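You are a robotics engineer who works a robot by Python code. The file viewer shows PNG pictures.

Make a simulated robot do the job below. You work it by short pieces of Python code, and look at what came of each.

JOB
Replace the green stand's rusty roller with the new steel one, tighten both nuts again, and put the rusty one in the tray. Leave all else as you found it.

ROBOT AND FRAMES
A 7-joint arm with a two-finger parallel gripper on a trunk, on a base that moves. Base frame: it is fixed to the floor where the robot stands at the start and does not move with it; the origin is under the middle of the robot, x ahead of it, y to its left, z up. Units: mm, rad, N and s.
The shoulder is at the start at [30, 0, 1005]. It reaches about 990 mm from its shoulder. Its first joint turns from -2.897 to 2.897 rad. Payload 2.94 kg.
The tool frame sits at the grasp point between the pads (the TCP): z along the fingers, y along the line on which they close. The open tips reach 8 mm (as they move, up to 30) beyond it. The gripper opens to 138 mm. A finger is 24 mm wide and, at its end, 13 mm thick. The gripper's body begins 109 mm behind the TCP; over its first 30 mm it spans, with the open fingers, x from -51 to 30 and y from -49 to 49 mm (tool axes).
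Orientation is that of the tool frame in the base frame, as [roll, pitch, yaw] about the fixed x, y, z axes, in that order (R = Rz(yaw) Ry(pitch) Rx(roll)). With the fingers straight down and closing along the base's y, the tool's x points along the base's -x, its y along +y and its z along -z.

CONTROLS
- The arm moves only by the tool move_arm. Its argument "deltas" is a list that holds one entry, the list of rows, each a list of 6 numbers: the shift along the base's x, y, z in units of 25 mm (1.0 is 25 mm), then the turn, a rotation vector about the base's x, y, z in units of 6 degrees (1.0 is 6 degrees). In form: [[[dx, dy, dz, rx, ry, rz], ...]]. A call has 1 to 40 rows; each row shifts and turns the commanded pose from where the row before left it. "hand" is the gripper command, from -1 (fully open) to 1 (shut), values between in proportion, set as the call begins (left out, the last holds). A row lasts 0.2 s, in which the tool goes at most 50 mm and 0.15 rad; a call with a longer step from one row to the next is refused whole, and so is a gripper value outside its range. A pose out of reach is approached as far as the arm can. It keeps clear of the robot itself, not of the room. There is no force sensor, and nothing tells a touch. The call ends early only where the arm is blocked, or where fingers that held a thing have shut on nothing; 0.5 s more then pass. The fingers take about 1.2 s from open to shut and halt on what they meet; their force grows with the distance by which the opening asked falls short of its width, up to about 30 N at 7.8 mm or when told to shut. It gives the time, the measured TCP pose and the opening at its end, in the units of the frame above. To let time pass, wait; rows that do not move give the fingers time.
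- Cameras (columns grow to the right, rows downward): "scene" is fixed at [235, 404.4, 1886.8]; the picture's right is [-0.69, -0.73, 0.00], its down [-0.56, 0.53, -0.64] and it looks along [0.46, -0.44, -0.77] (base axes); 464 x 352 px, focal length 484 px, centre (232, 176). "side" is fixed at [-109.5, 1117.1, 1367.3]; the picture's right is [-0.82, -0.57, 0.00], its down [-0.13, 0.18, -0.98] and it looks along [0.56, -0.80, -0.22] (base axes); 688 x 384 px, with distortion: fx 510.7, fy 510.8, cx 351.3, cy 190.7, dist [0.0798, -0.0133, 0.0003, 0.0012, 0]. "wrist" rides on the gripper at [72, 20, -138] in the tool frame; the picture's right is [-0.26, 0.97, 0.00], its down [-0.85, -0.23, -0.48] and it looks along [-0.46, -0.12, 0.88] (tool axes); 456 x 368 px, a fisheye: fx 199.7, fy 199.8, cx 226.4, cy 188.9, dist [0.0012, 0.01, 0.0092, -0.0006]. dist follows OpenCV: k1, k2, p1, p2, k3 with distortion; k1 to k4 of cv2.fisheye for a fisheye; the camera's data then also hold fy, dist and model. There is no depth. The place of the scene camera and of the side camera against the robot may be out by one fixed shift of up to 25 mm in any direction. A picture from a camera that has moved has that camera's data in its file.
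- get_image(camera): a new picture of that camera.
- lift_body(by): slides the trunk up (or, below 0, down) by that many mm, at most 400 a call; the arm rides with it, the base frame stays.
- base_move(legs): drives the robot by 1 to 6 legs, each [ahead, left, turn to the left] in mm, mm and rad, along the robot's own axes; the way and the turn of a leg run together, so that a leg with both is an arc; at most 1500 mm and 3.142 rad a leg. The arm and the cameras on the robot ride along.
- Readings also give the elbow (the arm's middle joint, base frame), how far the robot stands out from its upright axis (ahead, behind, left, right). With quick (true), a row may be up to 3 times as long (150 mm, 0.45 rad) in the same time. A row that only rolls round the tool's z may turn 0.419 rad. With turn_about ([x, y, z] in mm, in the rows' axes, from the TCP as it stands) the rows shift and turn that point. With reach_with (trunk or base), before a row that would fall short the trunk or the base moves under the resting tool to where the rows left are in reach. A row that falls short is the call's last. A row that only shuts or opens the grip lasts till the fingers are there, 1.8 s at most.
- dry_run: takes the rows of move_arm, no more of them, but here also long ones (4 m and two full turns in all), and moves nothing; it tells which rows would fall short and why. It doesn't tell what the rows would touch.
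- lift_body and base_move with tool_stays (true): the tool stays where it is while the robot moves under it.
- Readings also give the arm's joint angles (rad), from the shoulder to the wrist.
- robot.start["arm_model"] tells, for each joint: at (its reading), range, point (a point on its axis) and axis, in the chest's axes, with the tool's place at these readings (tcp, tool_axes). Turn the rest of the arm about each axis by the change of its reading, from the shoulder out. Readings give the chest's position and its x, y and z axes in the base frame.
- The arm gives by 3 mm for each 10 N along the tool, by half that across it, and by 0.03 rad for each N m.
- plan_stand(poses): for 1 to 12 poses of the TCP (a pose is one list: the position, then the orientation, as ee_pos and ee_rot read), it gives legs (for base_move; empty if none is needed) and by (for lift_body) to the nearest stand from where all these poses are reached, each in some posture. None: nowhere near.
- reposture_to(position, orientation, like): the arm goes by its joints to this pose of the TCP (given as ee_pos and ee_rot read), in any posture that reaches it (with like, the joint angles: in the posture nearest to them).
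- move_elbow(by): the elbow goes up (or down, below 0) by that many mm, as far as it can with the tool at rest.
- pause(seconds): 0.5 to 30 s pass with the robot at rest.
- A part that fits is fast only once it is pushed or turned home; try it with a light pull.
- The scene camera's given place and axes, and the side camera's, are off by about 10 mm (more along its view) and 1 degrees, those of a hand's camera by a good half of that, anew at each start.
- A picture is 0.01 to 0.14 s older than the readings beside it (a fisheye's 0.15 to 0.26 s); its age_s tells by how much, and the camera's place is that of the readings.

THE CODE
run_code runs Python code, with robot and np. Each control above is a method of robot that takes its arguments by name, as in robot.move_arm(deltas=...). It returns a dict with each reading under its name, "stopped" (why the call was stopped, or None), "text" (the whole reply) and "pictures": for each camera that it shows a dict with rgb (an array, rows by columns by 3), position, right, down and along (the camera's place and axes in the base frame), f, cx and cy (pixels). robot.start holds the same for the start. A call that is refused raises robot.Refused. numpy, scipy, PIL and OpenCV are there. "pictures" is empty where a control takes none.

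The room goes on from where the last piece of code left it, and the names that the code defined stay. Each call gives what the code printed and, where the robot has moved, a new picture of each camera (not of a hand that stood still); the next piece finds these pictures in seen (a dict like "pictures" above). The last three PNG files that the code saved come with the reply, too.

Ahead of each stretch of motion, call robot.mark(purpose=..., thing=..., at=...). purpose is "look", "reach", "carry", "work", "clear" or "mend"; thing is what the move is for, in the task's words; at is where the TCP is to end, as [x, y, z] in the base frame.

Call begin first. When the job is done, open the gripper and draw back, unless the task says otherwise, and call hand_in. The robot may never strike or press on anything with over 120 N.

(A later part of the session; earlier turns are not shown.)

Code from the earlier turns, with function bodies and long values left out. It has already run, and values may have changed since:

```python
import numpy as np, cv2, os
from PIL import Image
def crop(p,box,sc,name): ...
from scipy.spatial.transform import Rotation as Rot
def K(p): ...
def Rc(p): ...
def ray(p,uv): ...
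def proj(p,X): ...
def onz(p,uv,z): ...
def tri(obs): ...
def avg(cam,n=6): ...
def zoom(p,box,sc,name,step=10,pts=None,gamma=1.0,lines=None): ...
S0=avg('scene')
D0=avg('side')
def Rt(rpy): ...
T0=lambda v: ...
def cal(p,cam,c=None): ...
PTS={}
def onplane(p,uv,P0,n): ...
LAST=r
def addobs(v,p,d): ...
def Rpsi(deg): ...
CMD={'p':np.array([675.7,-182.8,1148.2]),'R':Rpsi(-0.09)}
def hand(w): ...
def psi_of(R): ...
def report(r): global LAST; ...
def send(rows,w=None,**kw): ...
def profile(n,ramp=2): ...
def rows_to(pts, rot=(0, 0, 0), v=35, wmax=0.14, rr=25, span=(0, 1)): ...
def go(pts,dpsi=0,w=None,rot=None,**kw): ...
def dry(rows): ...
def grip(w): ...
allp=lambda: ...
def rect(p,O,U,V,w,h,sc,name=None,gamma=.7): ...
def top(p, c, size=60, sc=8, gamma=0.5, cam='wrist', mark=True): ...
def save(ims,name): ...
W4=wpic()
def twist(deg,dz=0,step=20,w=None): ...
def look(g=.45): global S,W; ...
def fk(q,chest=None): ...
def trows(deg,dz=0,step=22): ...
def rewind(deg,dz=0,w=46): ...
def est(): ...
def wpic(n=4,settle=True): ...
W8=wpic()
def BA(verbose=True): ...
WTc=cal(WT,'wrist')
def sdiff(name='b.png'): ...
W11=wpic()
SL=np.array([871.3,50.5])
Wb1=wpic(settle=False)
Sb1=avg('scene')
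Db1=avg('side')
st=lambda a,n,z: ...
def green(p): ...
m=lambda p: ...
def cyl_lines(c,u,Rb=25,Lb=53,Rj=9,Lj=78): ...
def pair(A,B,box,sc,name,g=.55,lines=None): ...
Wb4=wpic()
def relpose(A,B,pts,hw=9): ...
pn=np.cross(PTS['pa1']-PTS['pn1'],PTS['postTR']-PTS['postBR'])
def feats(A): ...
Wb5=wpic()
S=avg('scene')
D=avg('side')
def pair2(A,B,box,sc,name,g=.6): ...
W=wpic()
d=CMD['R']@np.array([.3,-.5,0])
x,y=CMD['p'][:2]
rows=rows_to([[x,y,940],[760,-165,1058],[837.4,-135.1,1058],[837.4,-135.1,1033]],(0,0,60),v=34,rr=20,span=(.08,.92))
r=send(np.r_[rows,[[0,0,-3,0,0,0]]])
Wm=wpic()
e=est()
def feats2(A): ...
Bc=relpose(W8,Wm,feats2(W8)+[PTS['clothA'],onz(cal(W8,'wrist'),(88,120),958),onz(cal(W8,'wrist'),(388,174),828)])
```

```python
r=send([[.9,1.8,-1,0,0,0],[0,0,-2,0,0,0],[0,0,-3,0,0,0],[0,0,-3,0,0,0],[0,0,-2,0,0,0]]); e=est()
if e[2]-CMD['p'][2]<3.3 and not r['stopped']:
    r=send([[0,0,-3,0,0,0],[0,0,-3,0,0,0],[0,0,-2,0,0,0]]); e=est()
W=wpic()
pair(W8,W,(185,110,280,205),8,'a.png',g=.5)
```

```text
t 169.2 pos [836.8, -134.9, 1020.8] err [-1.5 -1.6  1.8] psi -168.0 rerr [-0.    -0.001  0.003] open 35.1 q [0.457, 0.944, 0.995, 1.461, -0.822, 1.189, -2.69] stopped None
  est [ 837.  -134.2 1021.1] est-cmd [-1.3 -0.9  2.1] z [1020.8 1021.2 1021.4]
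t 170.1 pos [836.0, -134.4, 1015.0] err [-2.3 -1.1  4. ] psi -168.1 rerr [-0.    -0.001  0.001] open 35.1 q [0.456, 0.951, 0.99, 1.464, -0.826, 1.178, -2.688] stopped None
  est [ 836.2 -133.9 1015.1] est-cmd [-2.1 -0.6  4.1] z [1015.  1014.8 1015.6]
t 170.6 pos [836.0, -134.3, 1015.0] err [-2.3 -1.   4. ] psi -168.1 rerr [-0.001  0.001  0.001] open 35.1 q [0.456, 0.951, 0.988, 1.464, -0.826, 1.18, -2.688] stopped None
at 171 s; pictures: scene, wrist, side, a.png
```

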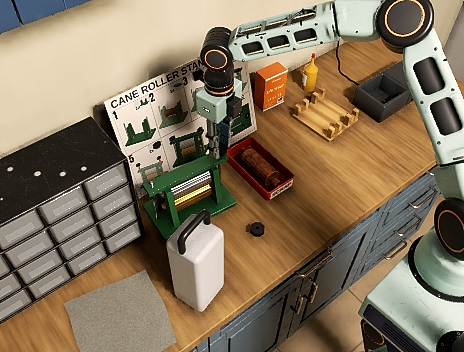

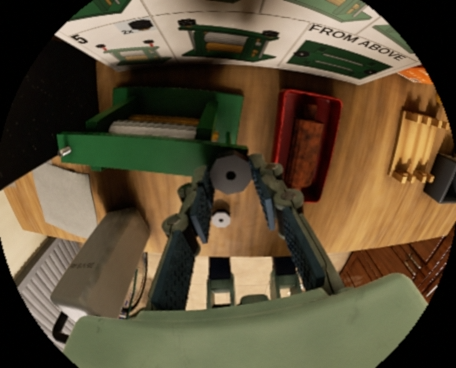

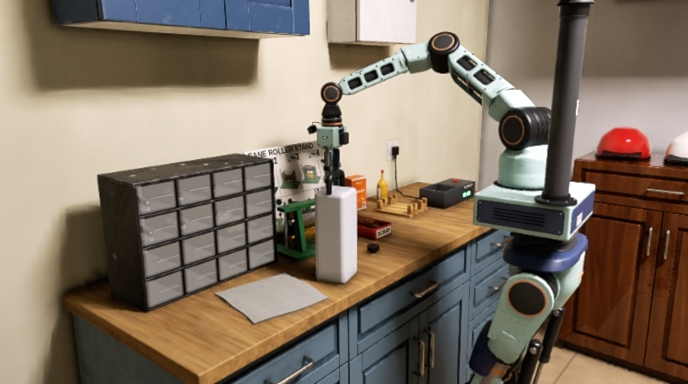

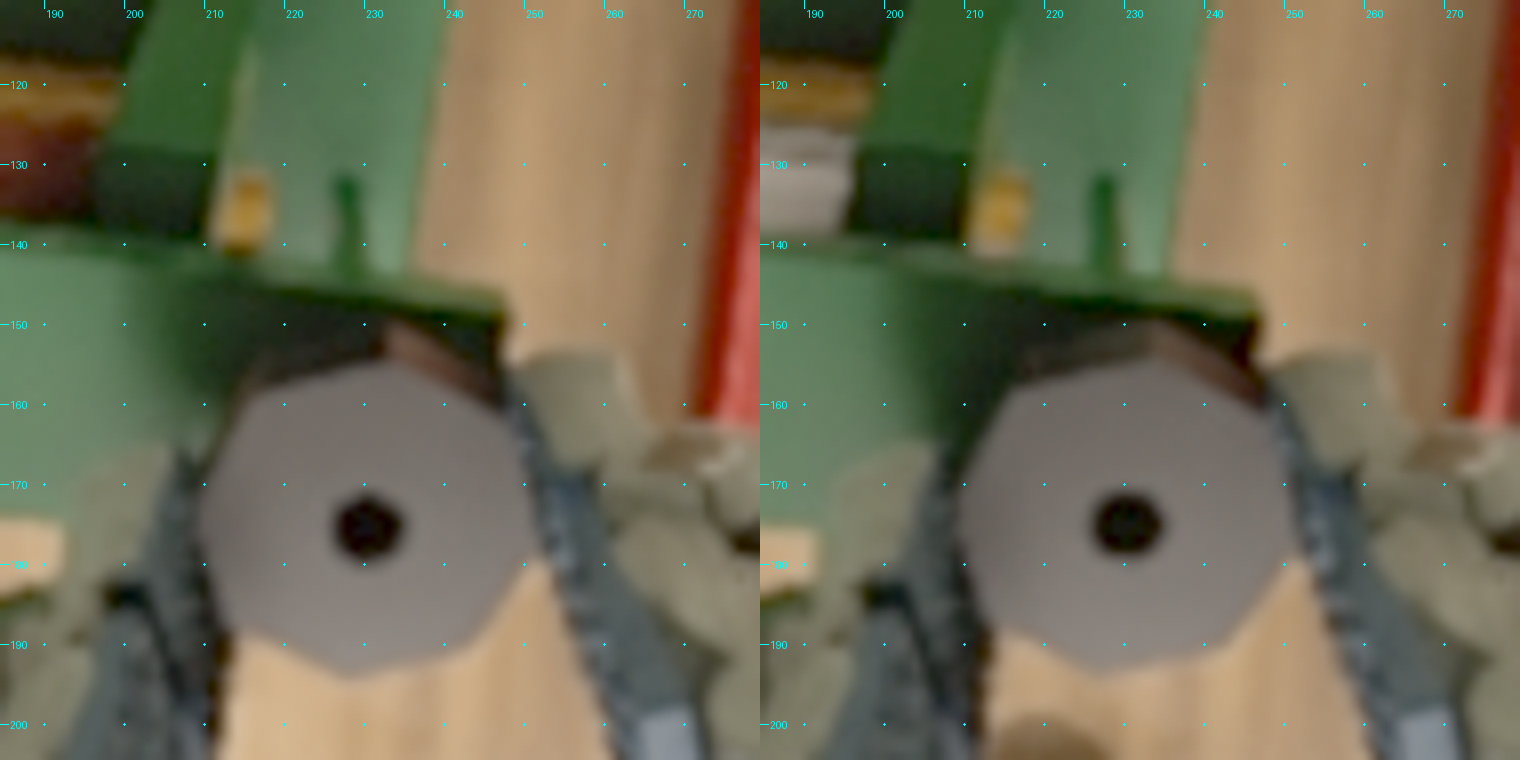

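```python
robot.mark(purpose='work',thing='right nut of the green stand',at=[837.4,-134.8,1011])
rows=trows(-315,-1.1,step=20); rows[:4,0]=-.7/4; rows[:4,1]=-1.3/4
r=send(rows); z0=est()[2]; ON={'R':315}
r=send([[0,0,2.5,0,0,0],[0,0,3,0,0,0]]); z1=est()[2]; print('rise on pull',z1-z0)
zoom(wpic(settle=False),(185,110,280,205),8,'a.png',gamma=.45)
```

```text
t 174.4 pos [837.8, -135.4, 1013.7] err [ 0.2 -0.8  3.8] psi -123.2 rerr [-0.003 -0.     0.001] open 35.1 q [-0.276, 0.717, -0.213, 1.466, 0.166, 0.974, 2.169] stopped None
  est [ 837.1 -134.8 1013.8] est-cmd [-0.5 -0.2  3.9] z [1013.7 1014.3 1013.5]
t 174.9 pos [837.8, -135.4, 1013.7] err [ 0.2 -0.8 -1.7] psi -123.2 rerr [-0.003 -0.     0.001] open 35.1 q [-0.278, 0.714, -0.213, 1.471, 0.164, 0.974, 2.171] stopped None
  est [ 836.8 -134.4 1013.9] est-cmd [-0.8  0.2 -1.5] z [1013.7 1014.3 1013.5]
rise on pull 0.020040169825733756
at 175 s; pictures: scene, wrist, side, a.png
```

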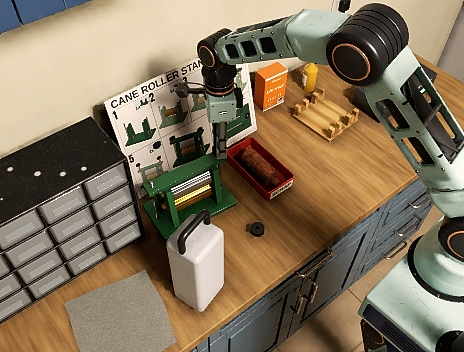

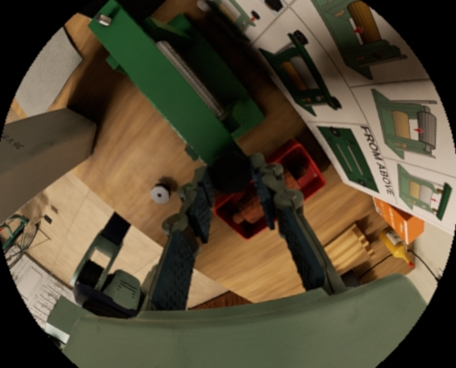

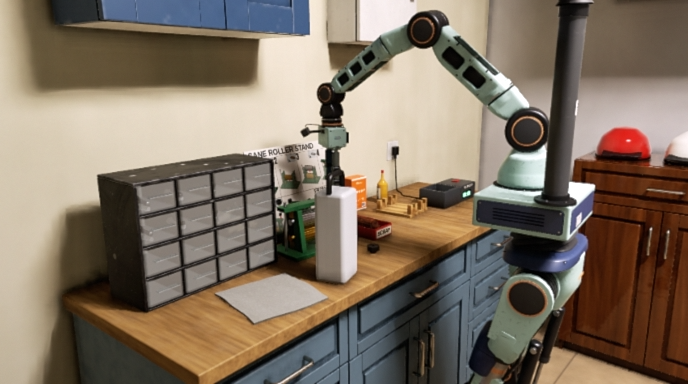

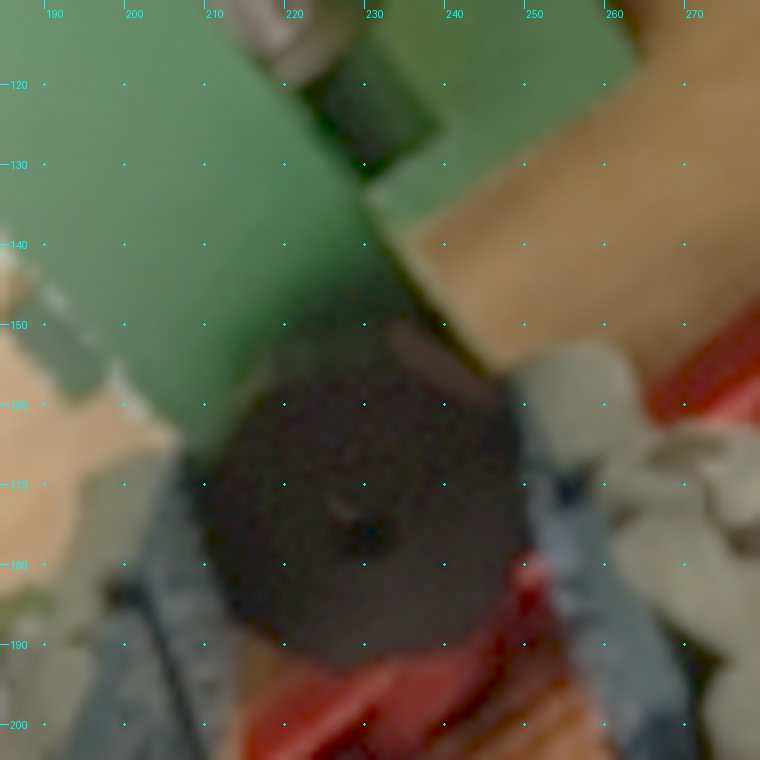

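```python
def lag(): return Rot.from_matrix(Rt(LAST['ee_rot'])@CMD['R'].T).as_rotvec()[2]
def tight(w0): return bool(LAST['stopped']) or lag()>.014 or LAST['opening']>w0+.5
r=rewind(315,dz=-4); r=grip(0); w0=r['opening']; est()
r=twist(-315,dz=-1.3,step=22); est(); ON['R']+=315
if not tight(w0):
    r=rewind(315,dz=.2); r=grip(0); w0=r['opening']; est()
    st_=np.array([11]+[21]*10+[17,15,13,12,11,10,9,7]); print(st_.sum())
    rows=np.zeros((len(st_),6)); rows[:,5]=-np.radians(st_); rows[:,2]=-1.3*st_/315
    r=send(rows); est(); ON['R']+=315
print(ON,lag())
W=wpic(); pair(W4,W,(185,110,280,205),8,'a.png',g=.4)
```

```text
t 179.3 pos [837.2, -134.7, 1012.0] err [-0.4 -0.1  0.6] psi -168.1 rerr [-0.004  0.     0.001] open 46.3 q [0.45, 0.949, 0.981, 1.466, -0.826, 1.175, -2.688] stopped None
t 180.0 pos [837.2, -134.7, 1012.0] err [-0.4 -0.1  0.6] psi -168.1 rerr [-0.004  0.002  0.001] open 35.3 q [0.45, 0.949, 0.981, 1.466, -0.824, 1.175, -2.688] stopped None
  est [ 837.  -134.3 1012.4] est-cmd [-0.6  0.3  1. ] z [1012.  1012.4 1012.7]
t 183.6 pos [837.4, -136.0, 1010.7] err [-0.2 -1.4  0.6] psi -123.4 rerr [-0.002 -0.001 -0.004] open 35.3 q [-0.281, 0.721, -0.222, 1.471, 0.175, 0.967, 2.164] stopped None
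  est [ 837.5 -135.1 1011.2] est-cmd [-0.1 -0.5  1.1] z [1010.7 1011.2 1011.7]
t 187.6 pos [837.1, -135.6, 1010.4] err [-0.5 -1.   0.1] psi -168.0 rerr [-0.002 -0.     0.003] open 46.5 q [0.452, 0.948, 0.976, 1.473, -0.822, 1.162, -2.691] stopped None
t 188.4 pos [836.8, -133.7, 1010.7] err [-0.8  0.9  0.4] psi -168.3 rerr [ 0.001 -0.001 -0.002] open 35.2 q [0.461, 0.958, 0.995, 1.473, -0.841, 1.171, -2.674] stopped None
  est [ 836.7 -133.6 1011.4] est-cmd [-0.9  1.   1.1] z [1010.7 1011.7 1011.6]
315
t 192.6 pos [836.5, -136.2, 1009.5] err [-1.1 -1.6  0.5] psi -123.4 rerr [-0.003  0.    -0.003] open 35.2 q [-0.283, 0.723, -0.22, 1.468, 0.171, 0.969, 2.169] stopped None
  est [ 837.1 -135.1 1010.3] est-cmd [-0.5 -0.5  1.3] z [1009.5 1010.3 1011.1]
{'R': 945} -0.003344622934645233
t 193.1 pos [836.5, -136.2, 1009.5] err [-1.1 -1.6  0.5] psi -123.4 rerr [-0.003  0.    -0.003] open 35.2 q [-0.283, 0.723, -0.22, 1.468, 0.171, 0.969, 2.169] stopped None
at 193 s; pictures: scene, wrist, side, a.png
```

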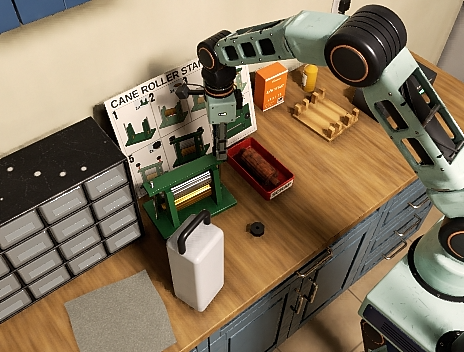

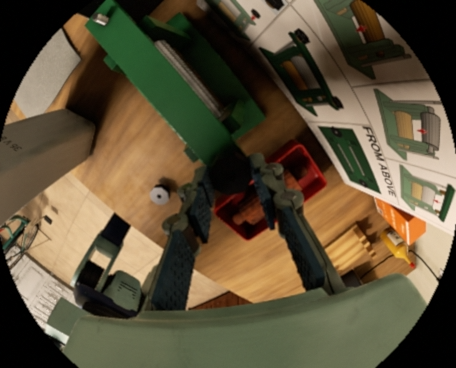

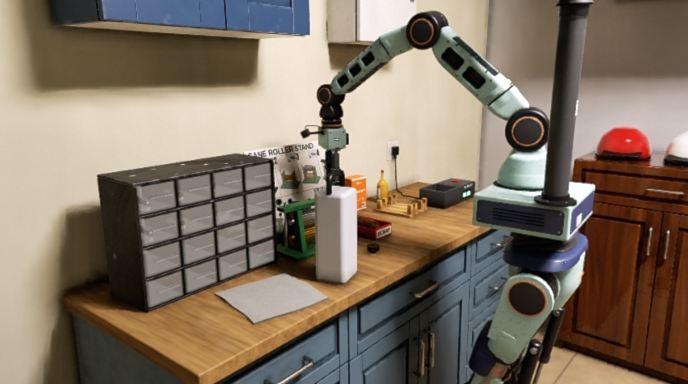

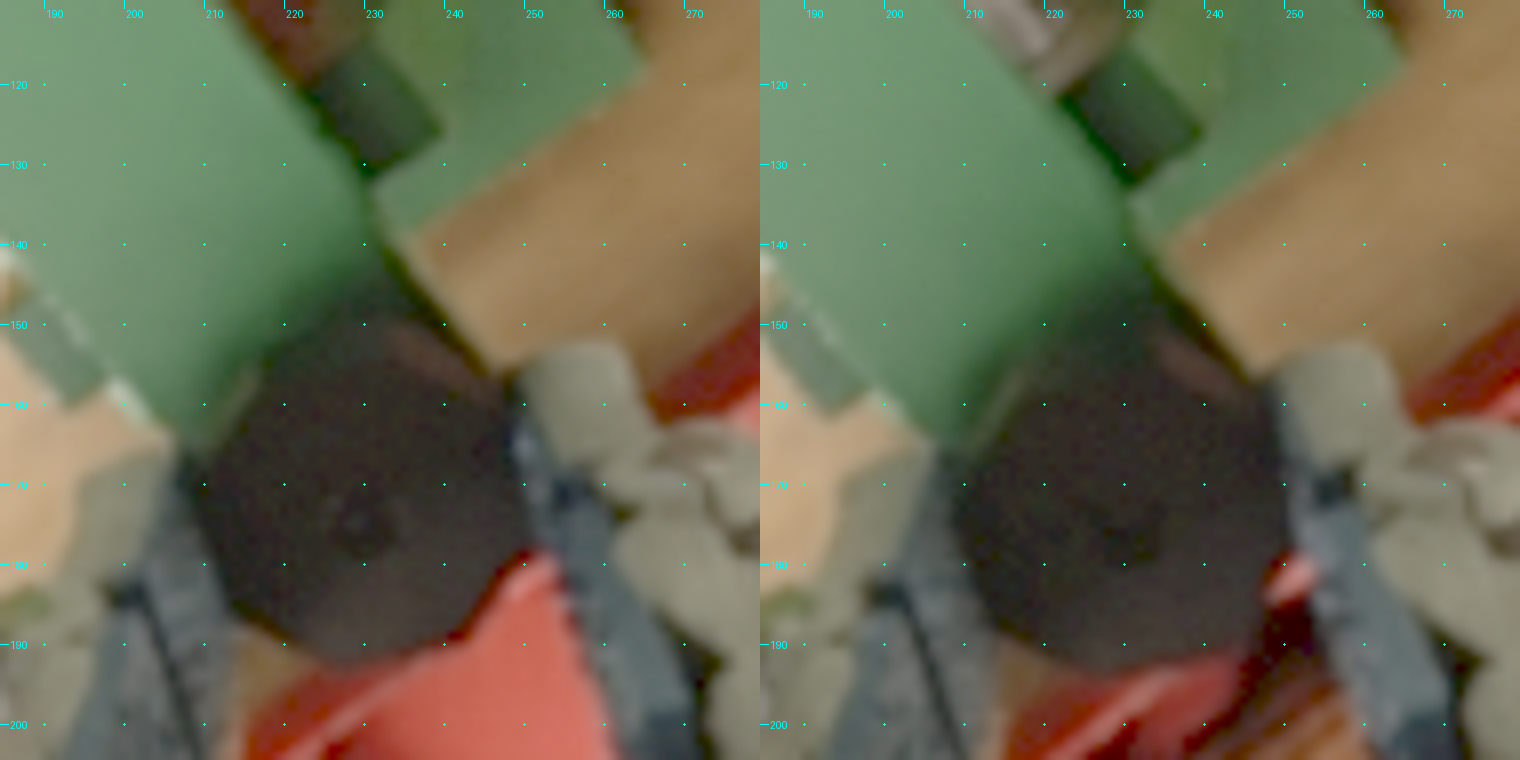

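```python
r=rewind(315,dz=.8); r=grip(0); w0=r['opening']; est(); Wt0=wpic(settle=False)
a=0
while a<310:
    r=send([[0,0,-.03,0,0,-np.radians(7.5)]]*2); a+=15
    if tight(w0): break
ON['R']+=a; print(ON,lag())
W=wpic(); pair(Wt0,W,(185,110,280,205),8,'a.png',g=.45)
S=avg('scene'); pair2(S0,S,(135,135,240,240),7,'b.png')
```

```text
t 197.3 pos [837.5, -134.8, 1011.4] err [-0.1 -0.2  1.6] psi -168.3 rerr [-0.003  0.001 -0.002] open 46.4 q [0.452, 0.951, 0.979, 1.466, -0.824, 1.171, -2.686] stopped None
t 197.8 pos [837.3, -134.4, 1011.4] err [-0.3  0.2  1.6] psi -168.1 rerr [-0.002  0.002  0.001] open 35.4 q [0.452, 0.951, 0.979, 1.466, -0.824, 1.171, -2.688] stopped None
  est [ 837.1 -134.3 1011. ] est-cmd [-0.5  0.3  1.2] z [1011.4 1010.7 1011. ]
t 198.6 pos [836.2, -135.3, 1011.6] err [-1.4 -0.7  1.9] psi 176.7 rerr [ 0.001  0.002 -0.001] open 35.4 q [0.435, 0.932, 0.942, 1.466, -0.789, 1.154, -2.443] stopped None
t 199.4 pos [836.3, -135.1, 1011.5] err [-1.3 -0.5  1.8] psi 161.8 rerr [-0.002  0.    -0.   ] open 35.4 q [0.408, 0.906, 0.888, 1.464, -0.74, 1.131, -2.21] stopped None
t 200.1 pos [836.4, -134.9, 1011.5] err [-1.2 -0.3  1.9] psi 146.8 rerr [ 0.001  0.002 -0.001] open 35.4 q [0.382, 0.881, 0.836, 1.466, -0.693, 1.108, -1.974] stopped None
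t 200.8 pos [836.5, -134.8, 1011.4] err [-1.1 -0.2  1.8] psi 131.7 rerr [ 0.    -0.    -0.002] open 35.4 q [0.353, 0.857, 0.78, 1.464, -0.642, 1.087, -1.742] stopped None
t 201.5 pos [837.5, -133.8, 1012.2] err [-0.1  0.8  2.7] psi 116.6 rerr [ 0.001  0.003 -0.003] open 35.4 q [0.332, 0.843, 0.74, 1.466, -0.607, 1.073, -1.501] stopped None
t 202.3 pos [837.7, -133.7, 1012.1] err [0.1 0.9 2.7] psi 101.6 rerr [ 0.003  0.001 -0.004] open 35.4 q [0.298, 0.822, 0.682, 1.464, -0.557, 1.054, -1.271] stopped None
t 203.0 pos [837.9, -133.7, 1012.1] err [0.3 0.9 2.7] psi 86.8 rerr [ 0.003  0.001 -0.   ] open 35.4 q [0.265, 0.805, 0.623, 1.463, -0.506, 1.038, -1.044] stopped None
t 203.7 pos [837.8, -134.1, 1010.6] err [0.2 0.5 1.3] psi 71.7 rerr [ 0.003  0.004 -0.003] open 35.4 q [0.23, 0.787, 0.564, 1.464, -0.454, 1.023, -0.815] stopped None
t 204.4 pos [838.0, -134.2, 1010.6] err [0.4 0.4 1.3] psi 56.8 rerr [0.004 0.001 0.   ] open 35.4 q [0.213, 0.777, 0.532, 1.464, -0.426, 1.016, -0.574] stopped None
t 205.2 pos [838.1, -134.4, 1010.5] err [0.5 0.2 1.3] psi 42.0 rerr [0.005 0.001 0.003] open 35.4 q [0.175, 0.763, 0.471, 1.464, -0.374, 1.002, -0.347] stopped None
t 205.9 pos [838.2, -134.6, 1010.5] err [ 0.6 -0.   1.4] psi 26.7 rerr [ 0.004 -0.002 -0.002] open 35.4 q [0.136, 0.749, 0.408, 1.466, -0.323, 0.99, -0.117] stopped None
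t 206.8 pos [838.2, -134.5, 1010.3] err [0.6 0.1 1.2] psi 11.9 rerr [ 0.005 -0.003  0.002] open 35.4 q [0.096, 0.737, 0.346, 1.47, -0.272, 0.979, 0.11] stopped None
t 207.7 pos [838.2, -134.7, 1010.3] err [ 0.6 -0.1  1.3] psi -2.9 rerr [ 0.001 -0.005  0.005] open 35.4 q [0.054, 0.73, 0.283, 1.468, -0.223, 0.972, 0.335] stopped None
t 208.4 pos [838.2, -134.9, 1010.2] err [ 0.6 -0.3  1.2] psi -17.9 rerr [ 0.002 -0.005  0.006] open 35.4 q [0.012, 0.723, 0.218, 1.468, -0.173, 0.967, 0.562] stopped None
t 209.1 pos [837.7, -135.8, 1011.1] err [ 0.1 -1.2  2.2] psi -33.2 rerr [-0.    -0.005  0.001] open 35.4 q [-0.03, 0.714, 0.154, 1.473, -0.122, 0.96, 0.794] stopped None
t 209.8 pos [837.6, -135.9, 1011.0] err [-0.  -1.3  2.2] psi -47.9 rerr [ 0.    -0.005  0.005] open 35.4 q [-0.075, 0.712, 0.091, 1.471, -0.073, 0.956, 1.021] stopped None
t 210.6 pos [837.4, -136.0, 1010.9] err [-0.2 -1.4  2.1] psi -63.2 rerr [ 0.001 -0.005 -0.001] open 35.4 q [-0.117, 0.71, 0.026, 1.473, -0.021, 0.955, 1.251] stopped None
t 211.3 pos [837.2, -136.0, 1010.9] err [-0.4 -1.4  2.2] psi -78.2 rerr [-0.001 -0.004  0.   ] open 35.4 q [-0.138, 0.71, -0.003, 1.473, 0.0, 0.953, 1.499] stopped None
t 212.0 pos [837.4, -134.6, 1010.7] err [-0.2 -0.   2. ] psi -93.2 rerr [-0.002 -0.005  0.   ] open 35.4 q [-0.182, 0.712, -0.068, 1.473, 0.051, 0.955, 1.726] stopped None
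t 212.7 pos [837.3, -134.5, 1010.7] err [-0.3  0.1  2.1] psi -108.4 rerr [-0.003 -0.003 -0.004] open 35.4 q [-0.223, 0.716, -0.133, 1.471, 0.101, 0.958, 1.957] stopped None
t 213.4 pos [837.1, -134.4, 1010.6] err [-0.5  0.2  2.1] psi -122.9 rerr [-0.004 -0.002  0.006] open 35.4 q [-0.265, 0.721, -0.194, 1.471, 0.15, 0.963, 2.176] stopped None
{'R': 1260} 0.005656569556147633
t 213.9 pos [837.1, -134.4, 1010.6] err [-0.5  0.2  2.1] psi -122.9 rerr [-0.004 -0.001  0.006] open 35.4 q [-0.267, 0.721, -0.194, 1.471, 0.15, 0.963, 2.176] stopped None
at 214 s; pictures: scene, wrist, side, a.png, b.png
```

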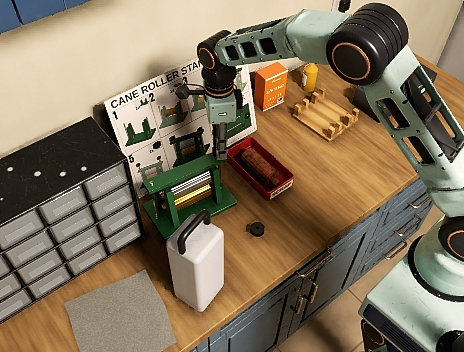

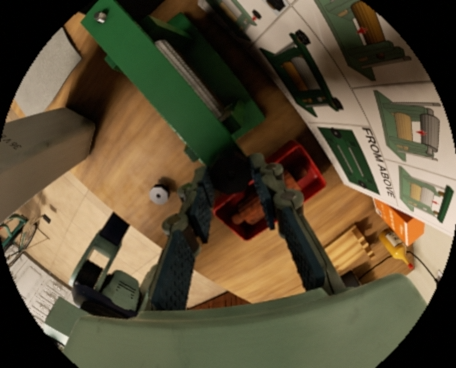

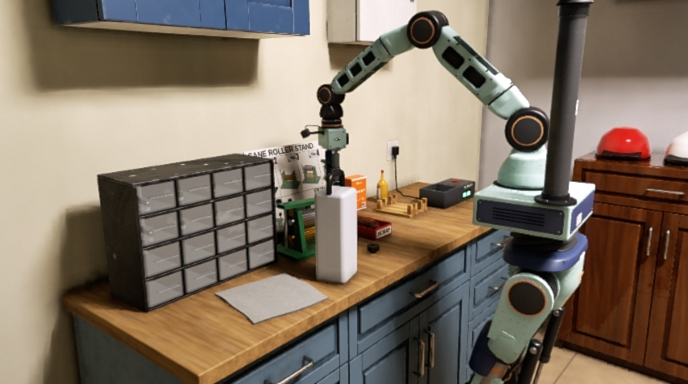

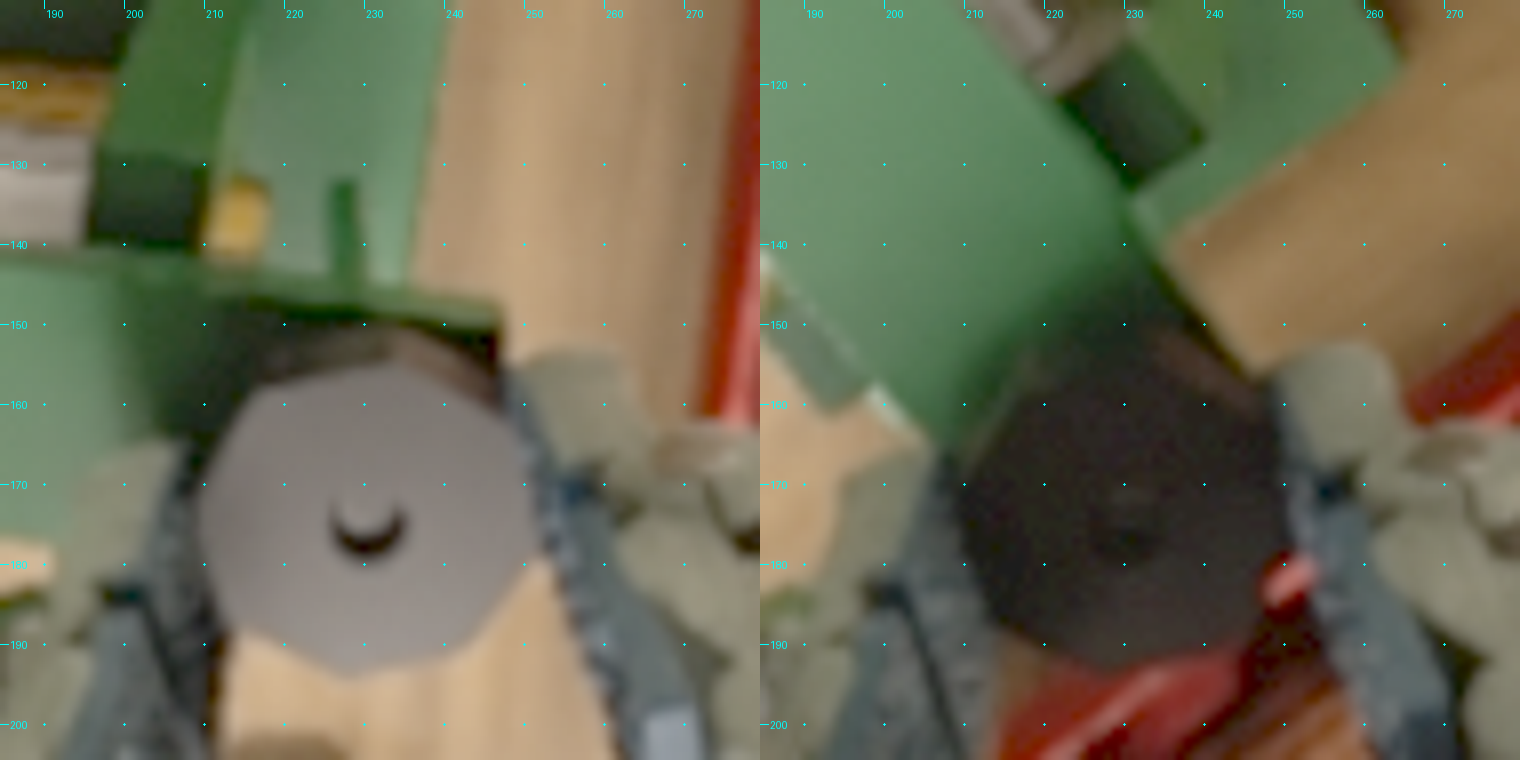

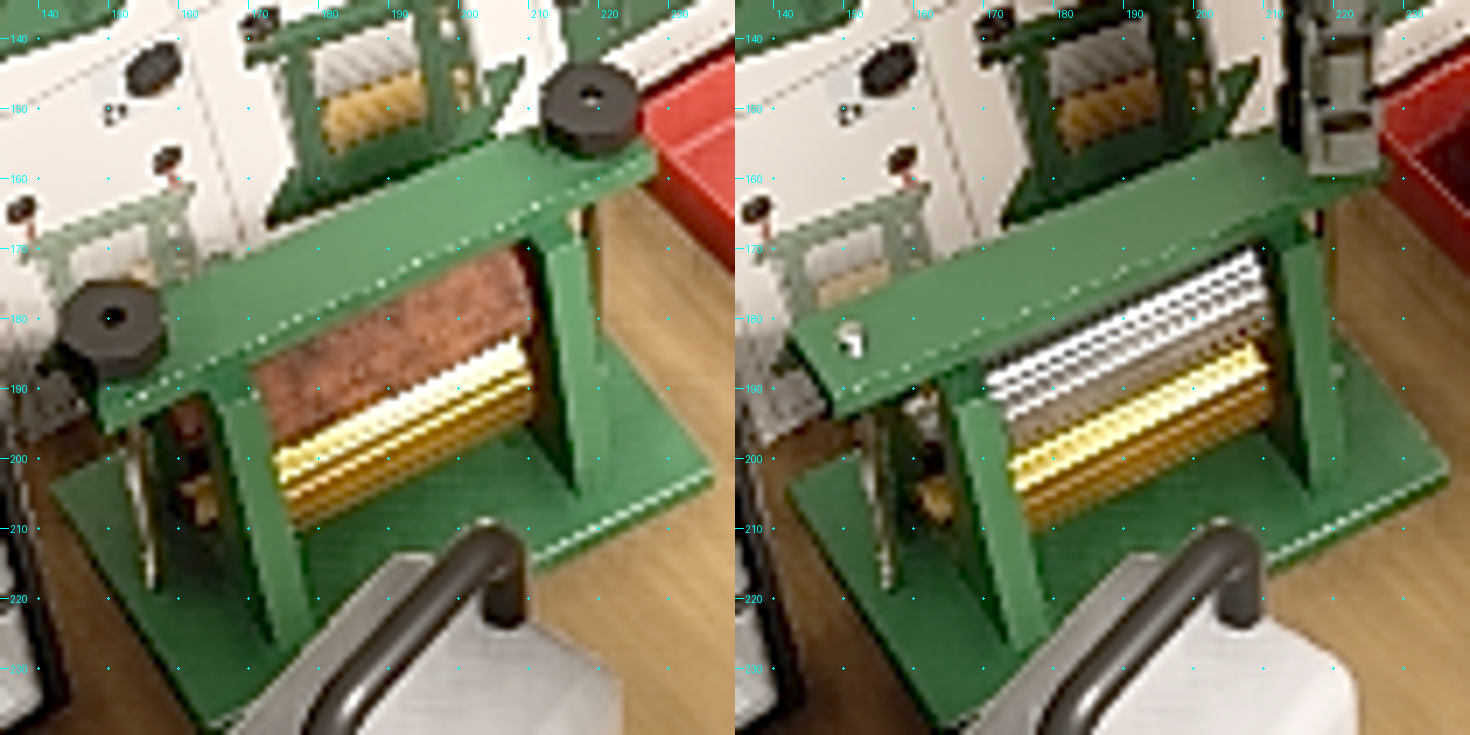

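```python
Dt=avg('side'); St=S
import json,glob
fs=sorted(glob.glob('pics/*_side.png'),key=lambda f:int(os.path.basename(f).split('_')[0])); print(fs[-14:])
def strip(ps,box,sc,name,g=.6):
    o=[]
    for p in ps: zoom(p,box,sc,'t1.png',gamma=g,step=5); o.append(np.array(Image.open('t1.png')))
    os.remove('t1.png'); Image.fromarray(np.hstack(o)).save(name)
L=lambda f:{'rgb':np.array(Image.open(f).convert('RGB'))}
strip([Db1,L(fs[-8]),Dt],(272,192,316,228),12,'a.png')
def barv(p):
    a=p['rgb'].astype(float); g=np.clip(a[...,1]-np.maximum(a[...,0],a[...,2])-4,0,None)/(a.sum(2)+30); sub=g[198:215,285:292]; v=np.arange(198,215)[:,None]
    return (sub*v).sum()/sub.sum()
print([round(barv(p),2) for p in (Db1,L(fs[-10]),L(fs[-9]),L(fs[-8]),L(fs[-7]),Dt)],np.diff(proj(cal(Dt,'side'),[[*SL,970],[*SL,980]])[:,1]))
```

```text
['pics/471_side.png', 'pics/472_side.png', 'pics/481_side.png', 'pics/492_side.png', 'pics/502_side.png', 'pics/511_side.png', 'pics/527_side.png', 'pics/567_side.png', 'pics/568_side.png', 'pics/569_side.png', 'pics/570_side.png', 'pics/571_side.png', 'pics/572_side.png', 'pics/573_side.png']
[np.float64(208.38), np.float64(208.41), np.float64(208.38), np.float64(208.42), np.float64(205.73), np.float64(205.75)] [-3.3358816]
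at 214 s; pictures: a.png
```

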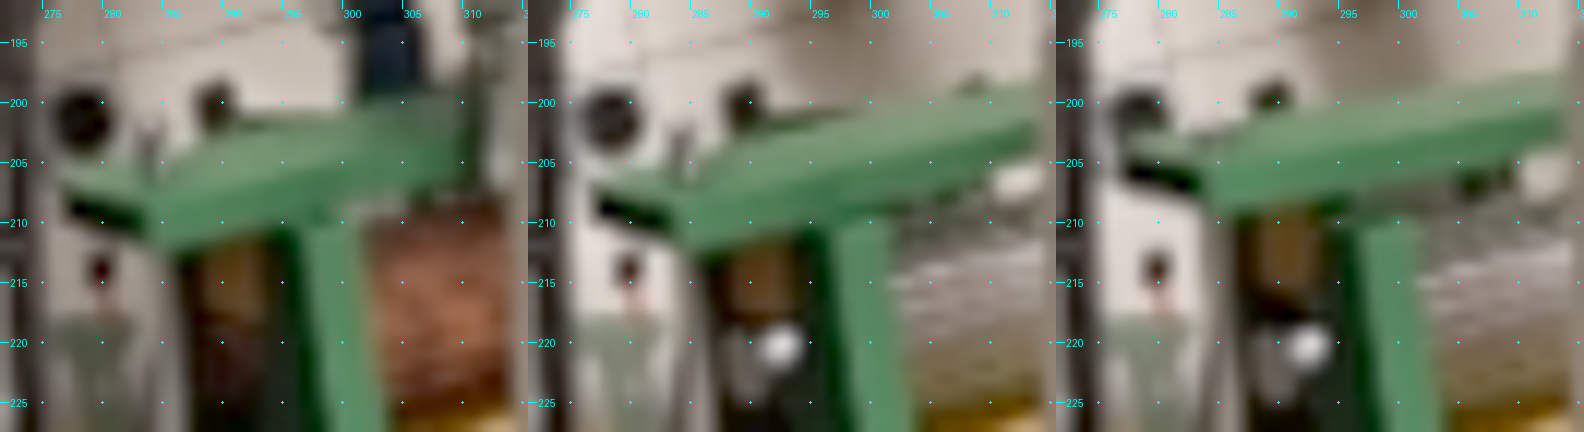

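```python
robot.mark(purpose='mend',thing='right nut of the green stand',at=[837.4,-134.8,1011])
r=twist(180,dz=.8,step=20); ON['R']-=180
W=wpic(); D=avg('side'); print(barv(D),barv(Db1))
strip([Db1,D],(272,192,316,228),12,'a.png')
S=avg('scene'); pair2(S0,S,(135,135,240,240),7,'b.png')
```

```text
t 216.2 pos [837.5, -134.1, 1012.2] err [-0.1  0.5  2.9] psi 56.8 rerr [ 0.005 -0.001  0.   ] open 35.4 q [0.204, 0.773, 0.52, 1.47, -0.417, 1.009, -0.579] stopped None
t 216.7 pos [837.5, -134.1, 1012.2] err [-0.1  0.5  2.9] psi 56.8 rerr [ 0.005 -0.001  0.   ] open 35.4 q [0.204, 0.773, 0.52, 1.468, -0.417, 1.009, -0.581] stopped None
208.3419806290655 208.3829512416322
at 217 s; pictures: scene, wrist, side, a.png, b.png
```

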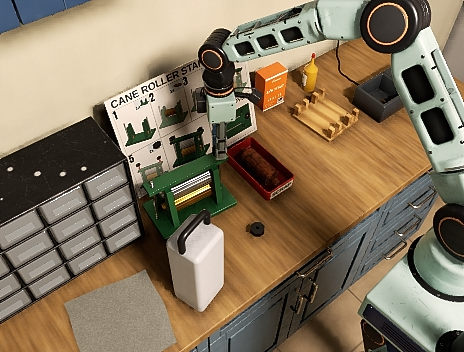

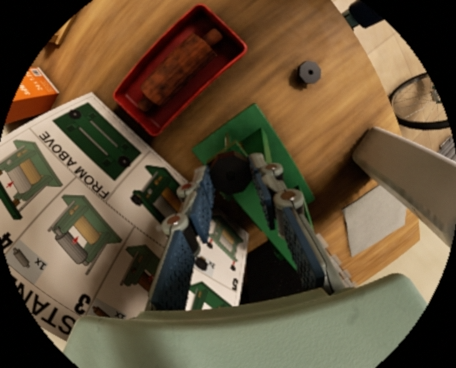

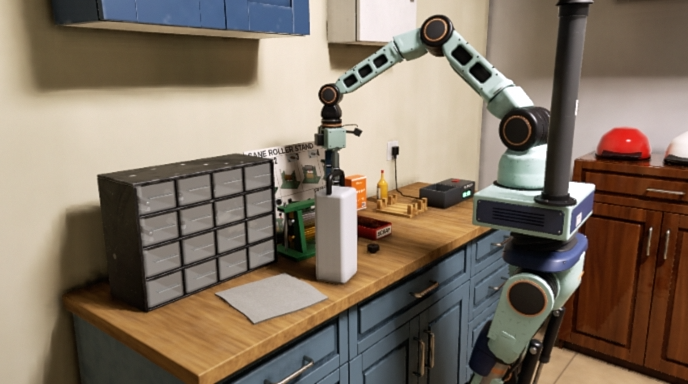

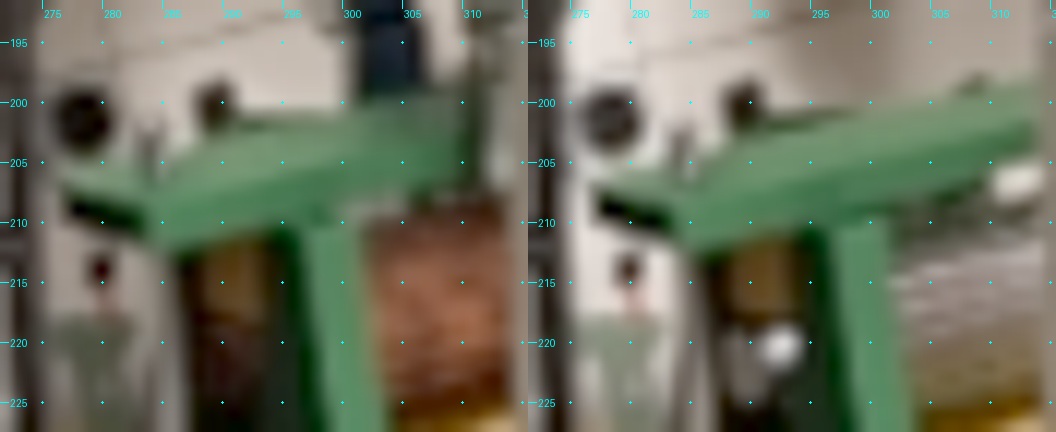

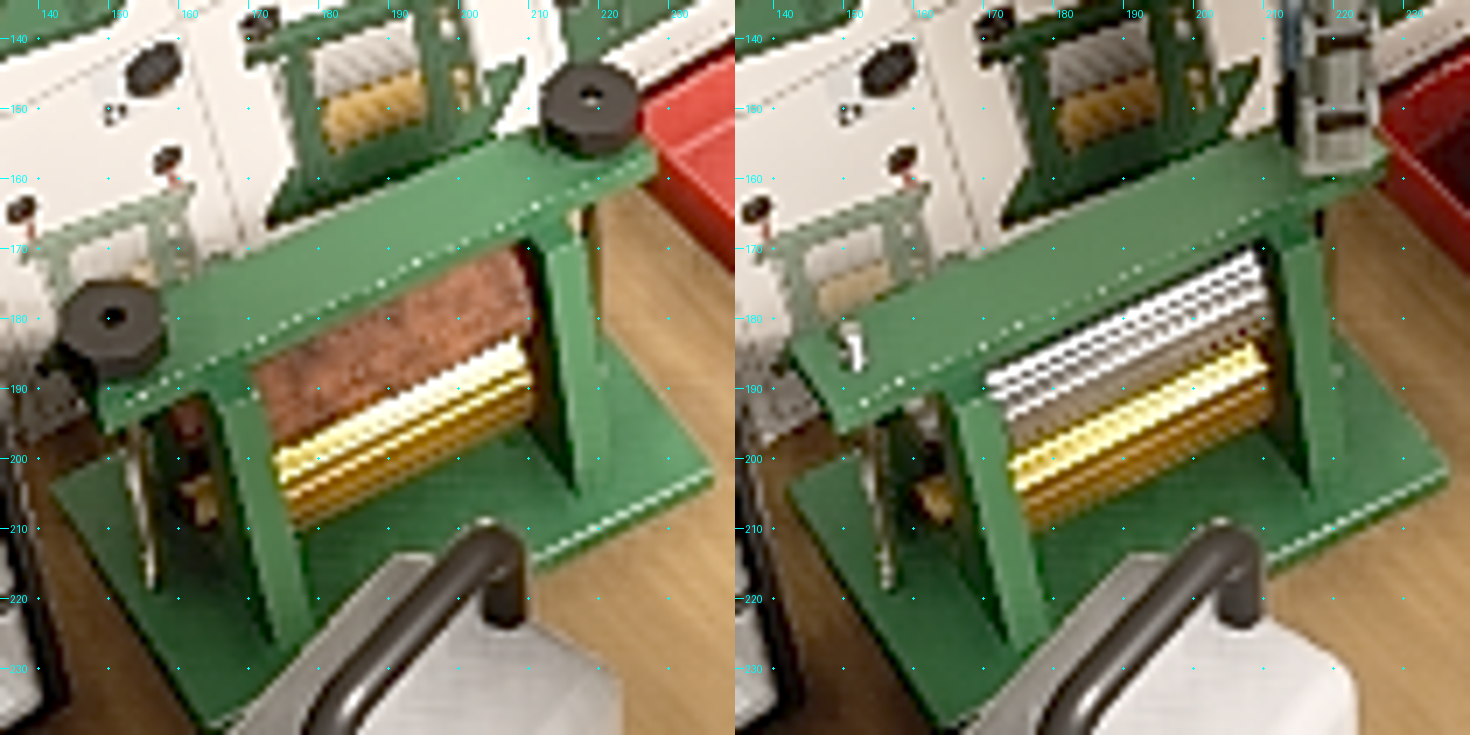

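```python
robot.mark(purpose='clear',thing='right nut of the green stand',at=[837.4,-134.8,1045])
r=grip(52)
robot.mark(purpose='reach',thing='left nut of the green stand',at=[672,-114.3,862])
x,y=CMD['p'][:2]
r=go([[x,y,1052],[755,-122,1025],[672.2,-114.8,930],[672.2,-114.8,880]],dpsi=131.8-psi_of(CMD['R']),v=36,rr=20,span=(.1,.92))
W=wpic(); e=est()
zoom(WTc|{'rgb':W['rgb']},(185,125,280,215),10,'a.png',gamma=.5,pts=[[0,0,e[2]-840.3]])
```

```text
t 217.3 pos [836.4, -134.7, 1011.4] err [-1.2 -0.1  2.1] psi 57.0 rerr [-0.     0.005  0.003] open 52.3 q [0.202, 0.773, 0.518, 1.464, -0.419, 1.019, -0.581] stopped None
t 220.6 pos [671.0, -114.5, 881.6] err [-1.2  0.3  1.6] psi 131.8 rerr [-0.002 -0.002 -0.001] open 52.3 q [0.279, 0.773, 0.609, 2.107, -0.895, 0.541, -1.299] stopped None
t 221.1 pos [671.0, -114.4, 881.7] err [-1.2  0.4  1.7] psi 131.8 rerr [-0.002 -0.002 -0.001] open 52.3 q [0.279, 0.773, 0.609, 2.107, -0.895, 0.541, -1.297] stopped None
  est [ 670.8 -114.5  881.9] est-cmd [-1.4  0.3  1.9] z [881.7 882.5 881.6]
at 221 s; pictures: scene, wrist, side, a.png
```

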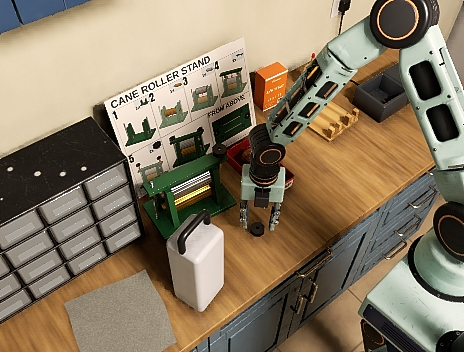

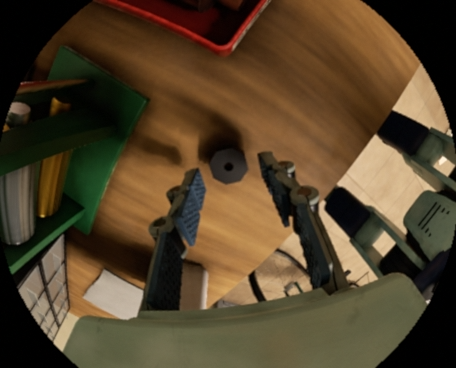

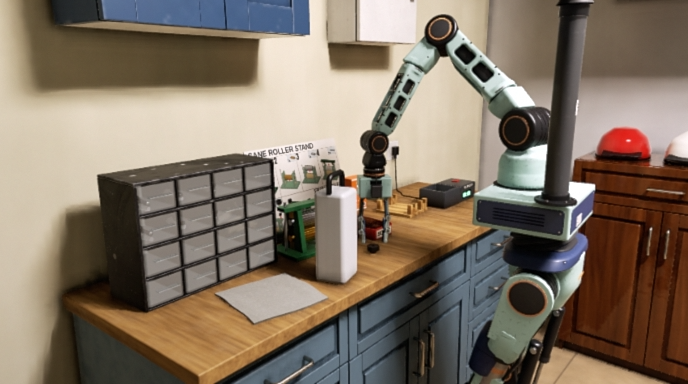

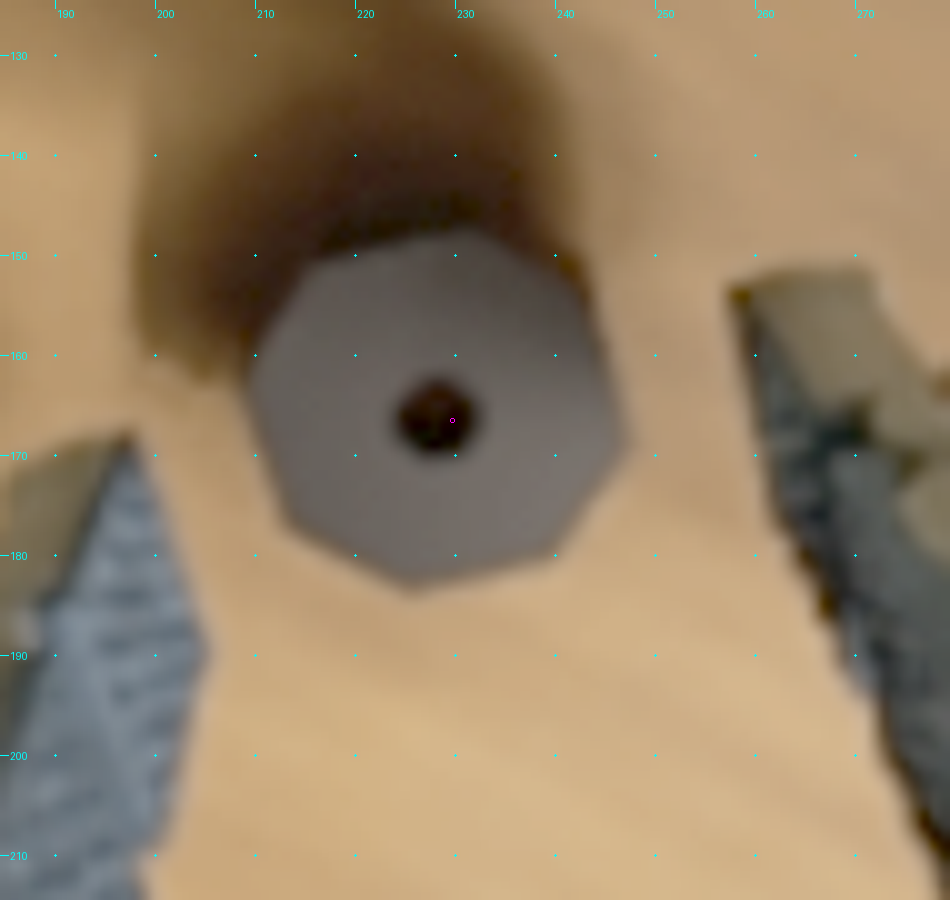

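```python
d=CMD['R']@np.array([0,-.7,0])
r=go([CMD['p'][0]+d[0],CMD['p'][1]+d[1],860],v=10); est()
r=grip(0); assert 33<r['opening']<38
robot.mark(purpose='carry',thing='left nut of the green stand',at=[871.3,50.6,1016])
x,y=CMD['p'][:2]
rows=rows_to([[x,y,940],[770,-65,1055],[871.2,50.8,1058],[871.2,50.8,1033]],(0,0,60),v=32,rr=18,span=(.08,.85))
r=send(np.r_[rows,[[0,0,-3,0,0,0]]])
Wm=wpic(); e=est()
pair(W11,Wm,(185,110,280,205),8,'a.png',g=.5)
Ac=cal(W11,'wrist')
Bc=relpose(W11,Wm,feats2(W11)+[onz(Ac,(216,145),970),onz(Ac,(268.5,137.5),958),onz(Ac,(364,158),958),onz(Ac,(227.5,133),830)])
print(onz(Ac,(230.7,176.7),W11['position'][2]-138.2-20),onz(Bc,(230.4,175),Wm['position'][2]-138.2-21.8))
```

```text
t 222.3 pos [671.3, -113.9, 861.3] err [-1.4  0.4  1.3] psi 131.8 rerr [-0.002 -0.002 -0.001] open 52.3 q [0.241, 0.815, 0.562, 2.093, -0.937, 0.504, -1.262] stopped None
  est [ 671.8 -113.9  862.1] est-cmd [-1.   0.4  2.1] z [861.3 862.8 862.1]
t 223.1 pos [671.0, -113.6, 861.0] err [-1.7  0.7  1. ] psi 131.8 rerr [-0.002 -0.002 -0.001] open 35.2 q [0.239, 0.815, 0.562, 2.093, -0.939, 0.503, -1.26] stopped None
t 226.7 pos [869.3, 51.7, 1031.6] err [-1.9  0.9  1.6] psi -168.3 rerr [-0.005 -0.001 -0.001] open 35.2 q [-0.021, 1.11, 0.953, 0.986, -0.843, 1.386, -2.564] stopped None
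t 227.2 pos [869.2, 51.7, 1031.7] err [-2.   0.9  1.7] psi -168.3 rerr [-0.005 -0.001 -0.001] open 35.2 q [-0.021, 1.11, 0.953, 0.986, -0.843, 1.386, -2.564] stopped None
  est [ 869.5   51.1 1031.8] est-cmd [-1.7  0.3  1.8] z [1031.7 1031.9 1031.9]
35 pts [-2.180e-01  1.087e+00 -8.480e-01 -2.000e-03 -2.000e-03 -1.000e-03] rms 0.2648571148473379
[871.38213436  49.9395913  998.6       ] [ 869.51538311   50.57262228 1010.2       ]
at 227 s; pictures: scene, wrist, side, a.png
```

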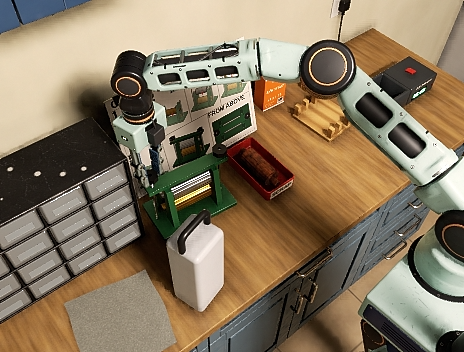

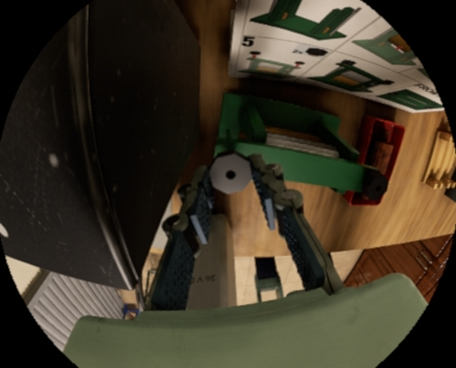

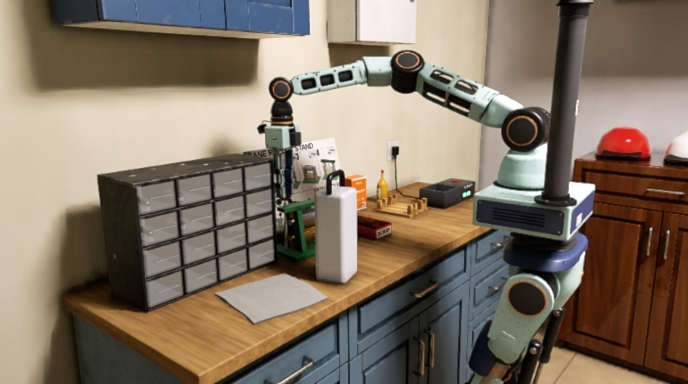

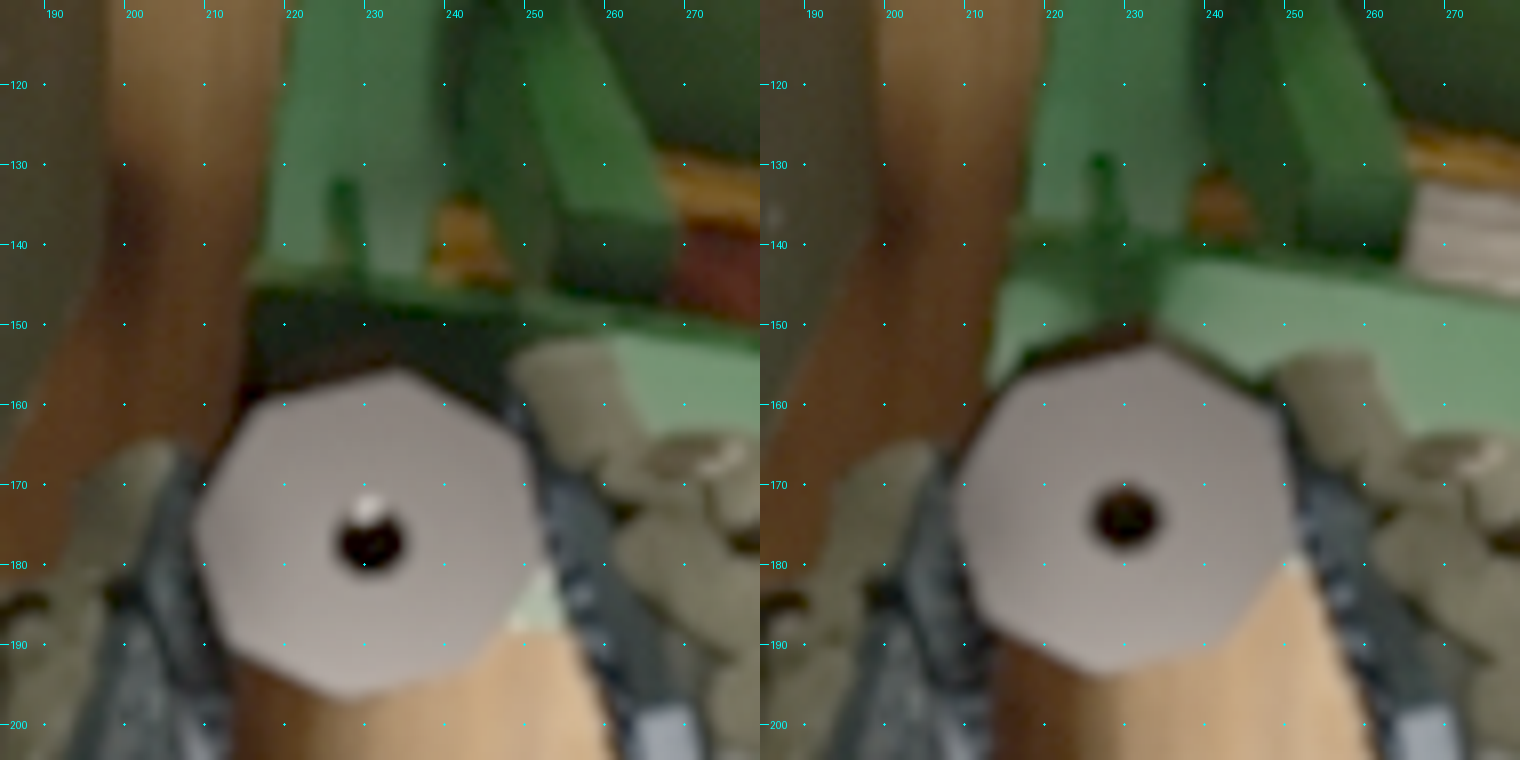

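```python
r=send([[.9,-.7,-1,0,0,0],[0,0,-2,0,0,0],[0,0,-3,0,0,0],[0,0,-3,0,0,0],[0,0,-2,0,0,0]]); e=est()
if e[2]-CMD['p'][2]<3.3 and not r['stopped']:
    r=send([[0,0,-3,0,0,0],[0,0,-3,0,0,0],[0,0,-1.5,0,0,0]]); e=est()
W=wpic(settle=False)
pair(W11,W,(185,110,280,205),8,'a.png',g=.5)
D=avg('side');strip([D0,D],(272,192,316,228),12,'b.png')
```

```text
t 228.4 pos [871.1, 50.7, 1022.2] err [-1.   0.6  3.2] psi -168.3 rerr [-0.006  0.001 -0.001] open 35.2 q [-0.021, 1.122, 0.946, 0.99, -0.846, 1.37, -2.562] stopped None
  est [ 871.2   50.3 1022.3] est-cmd [-0.9  0.2  3.3] z [1022.2 1022.1 1022.6]
at 228 s; pictures: scene, wrist, side, a.png, b.png
```

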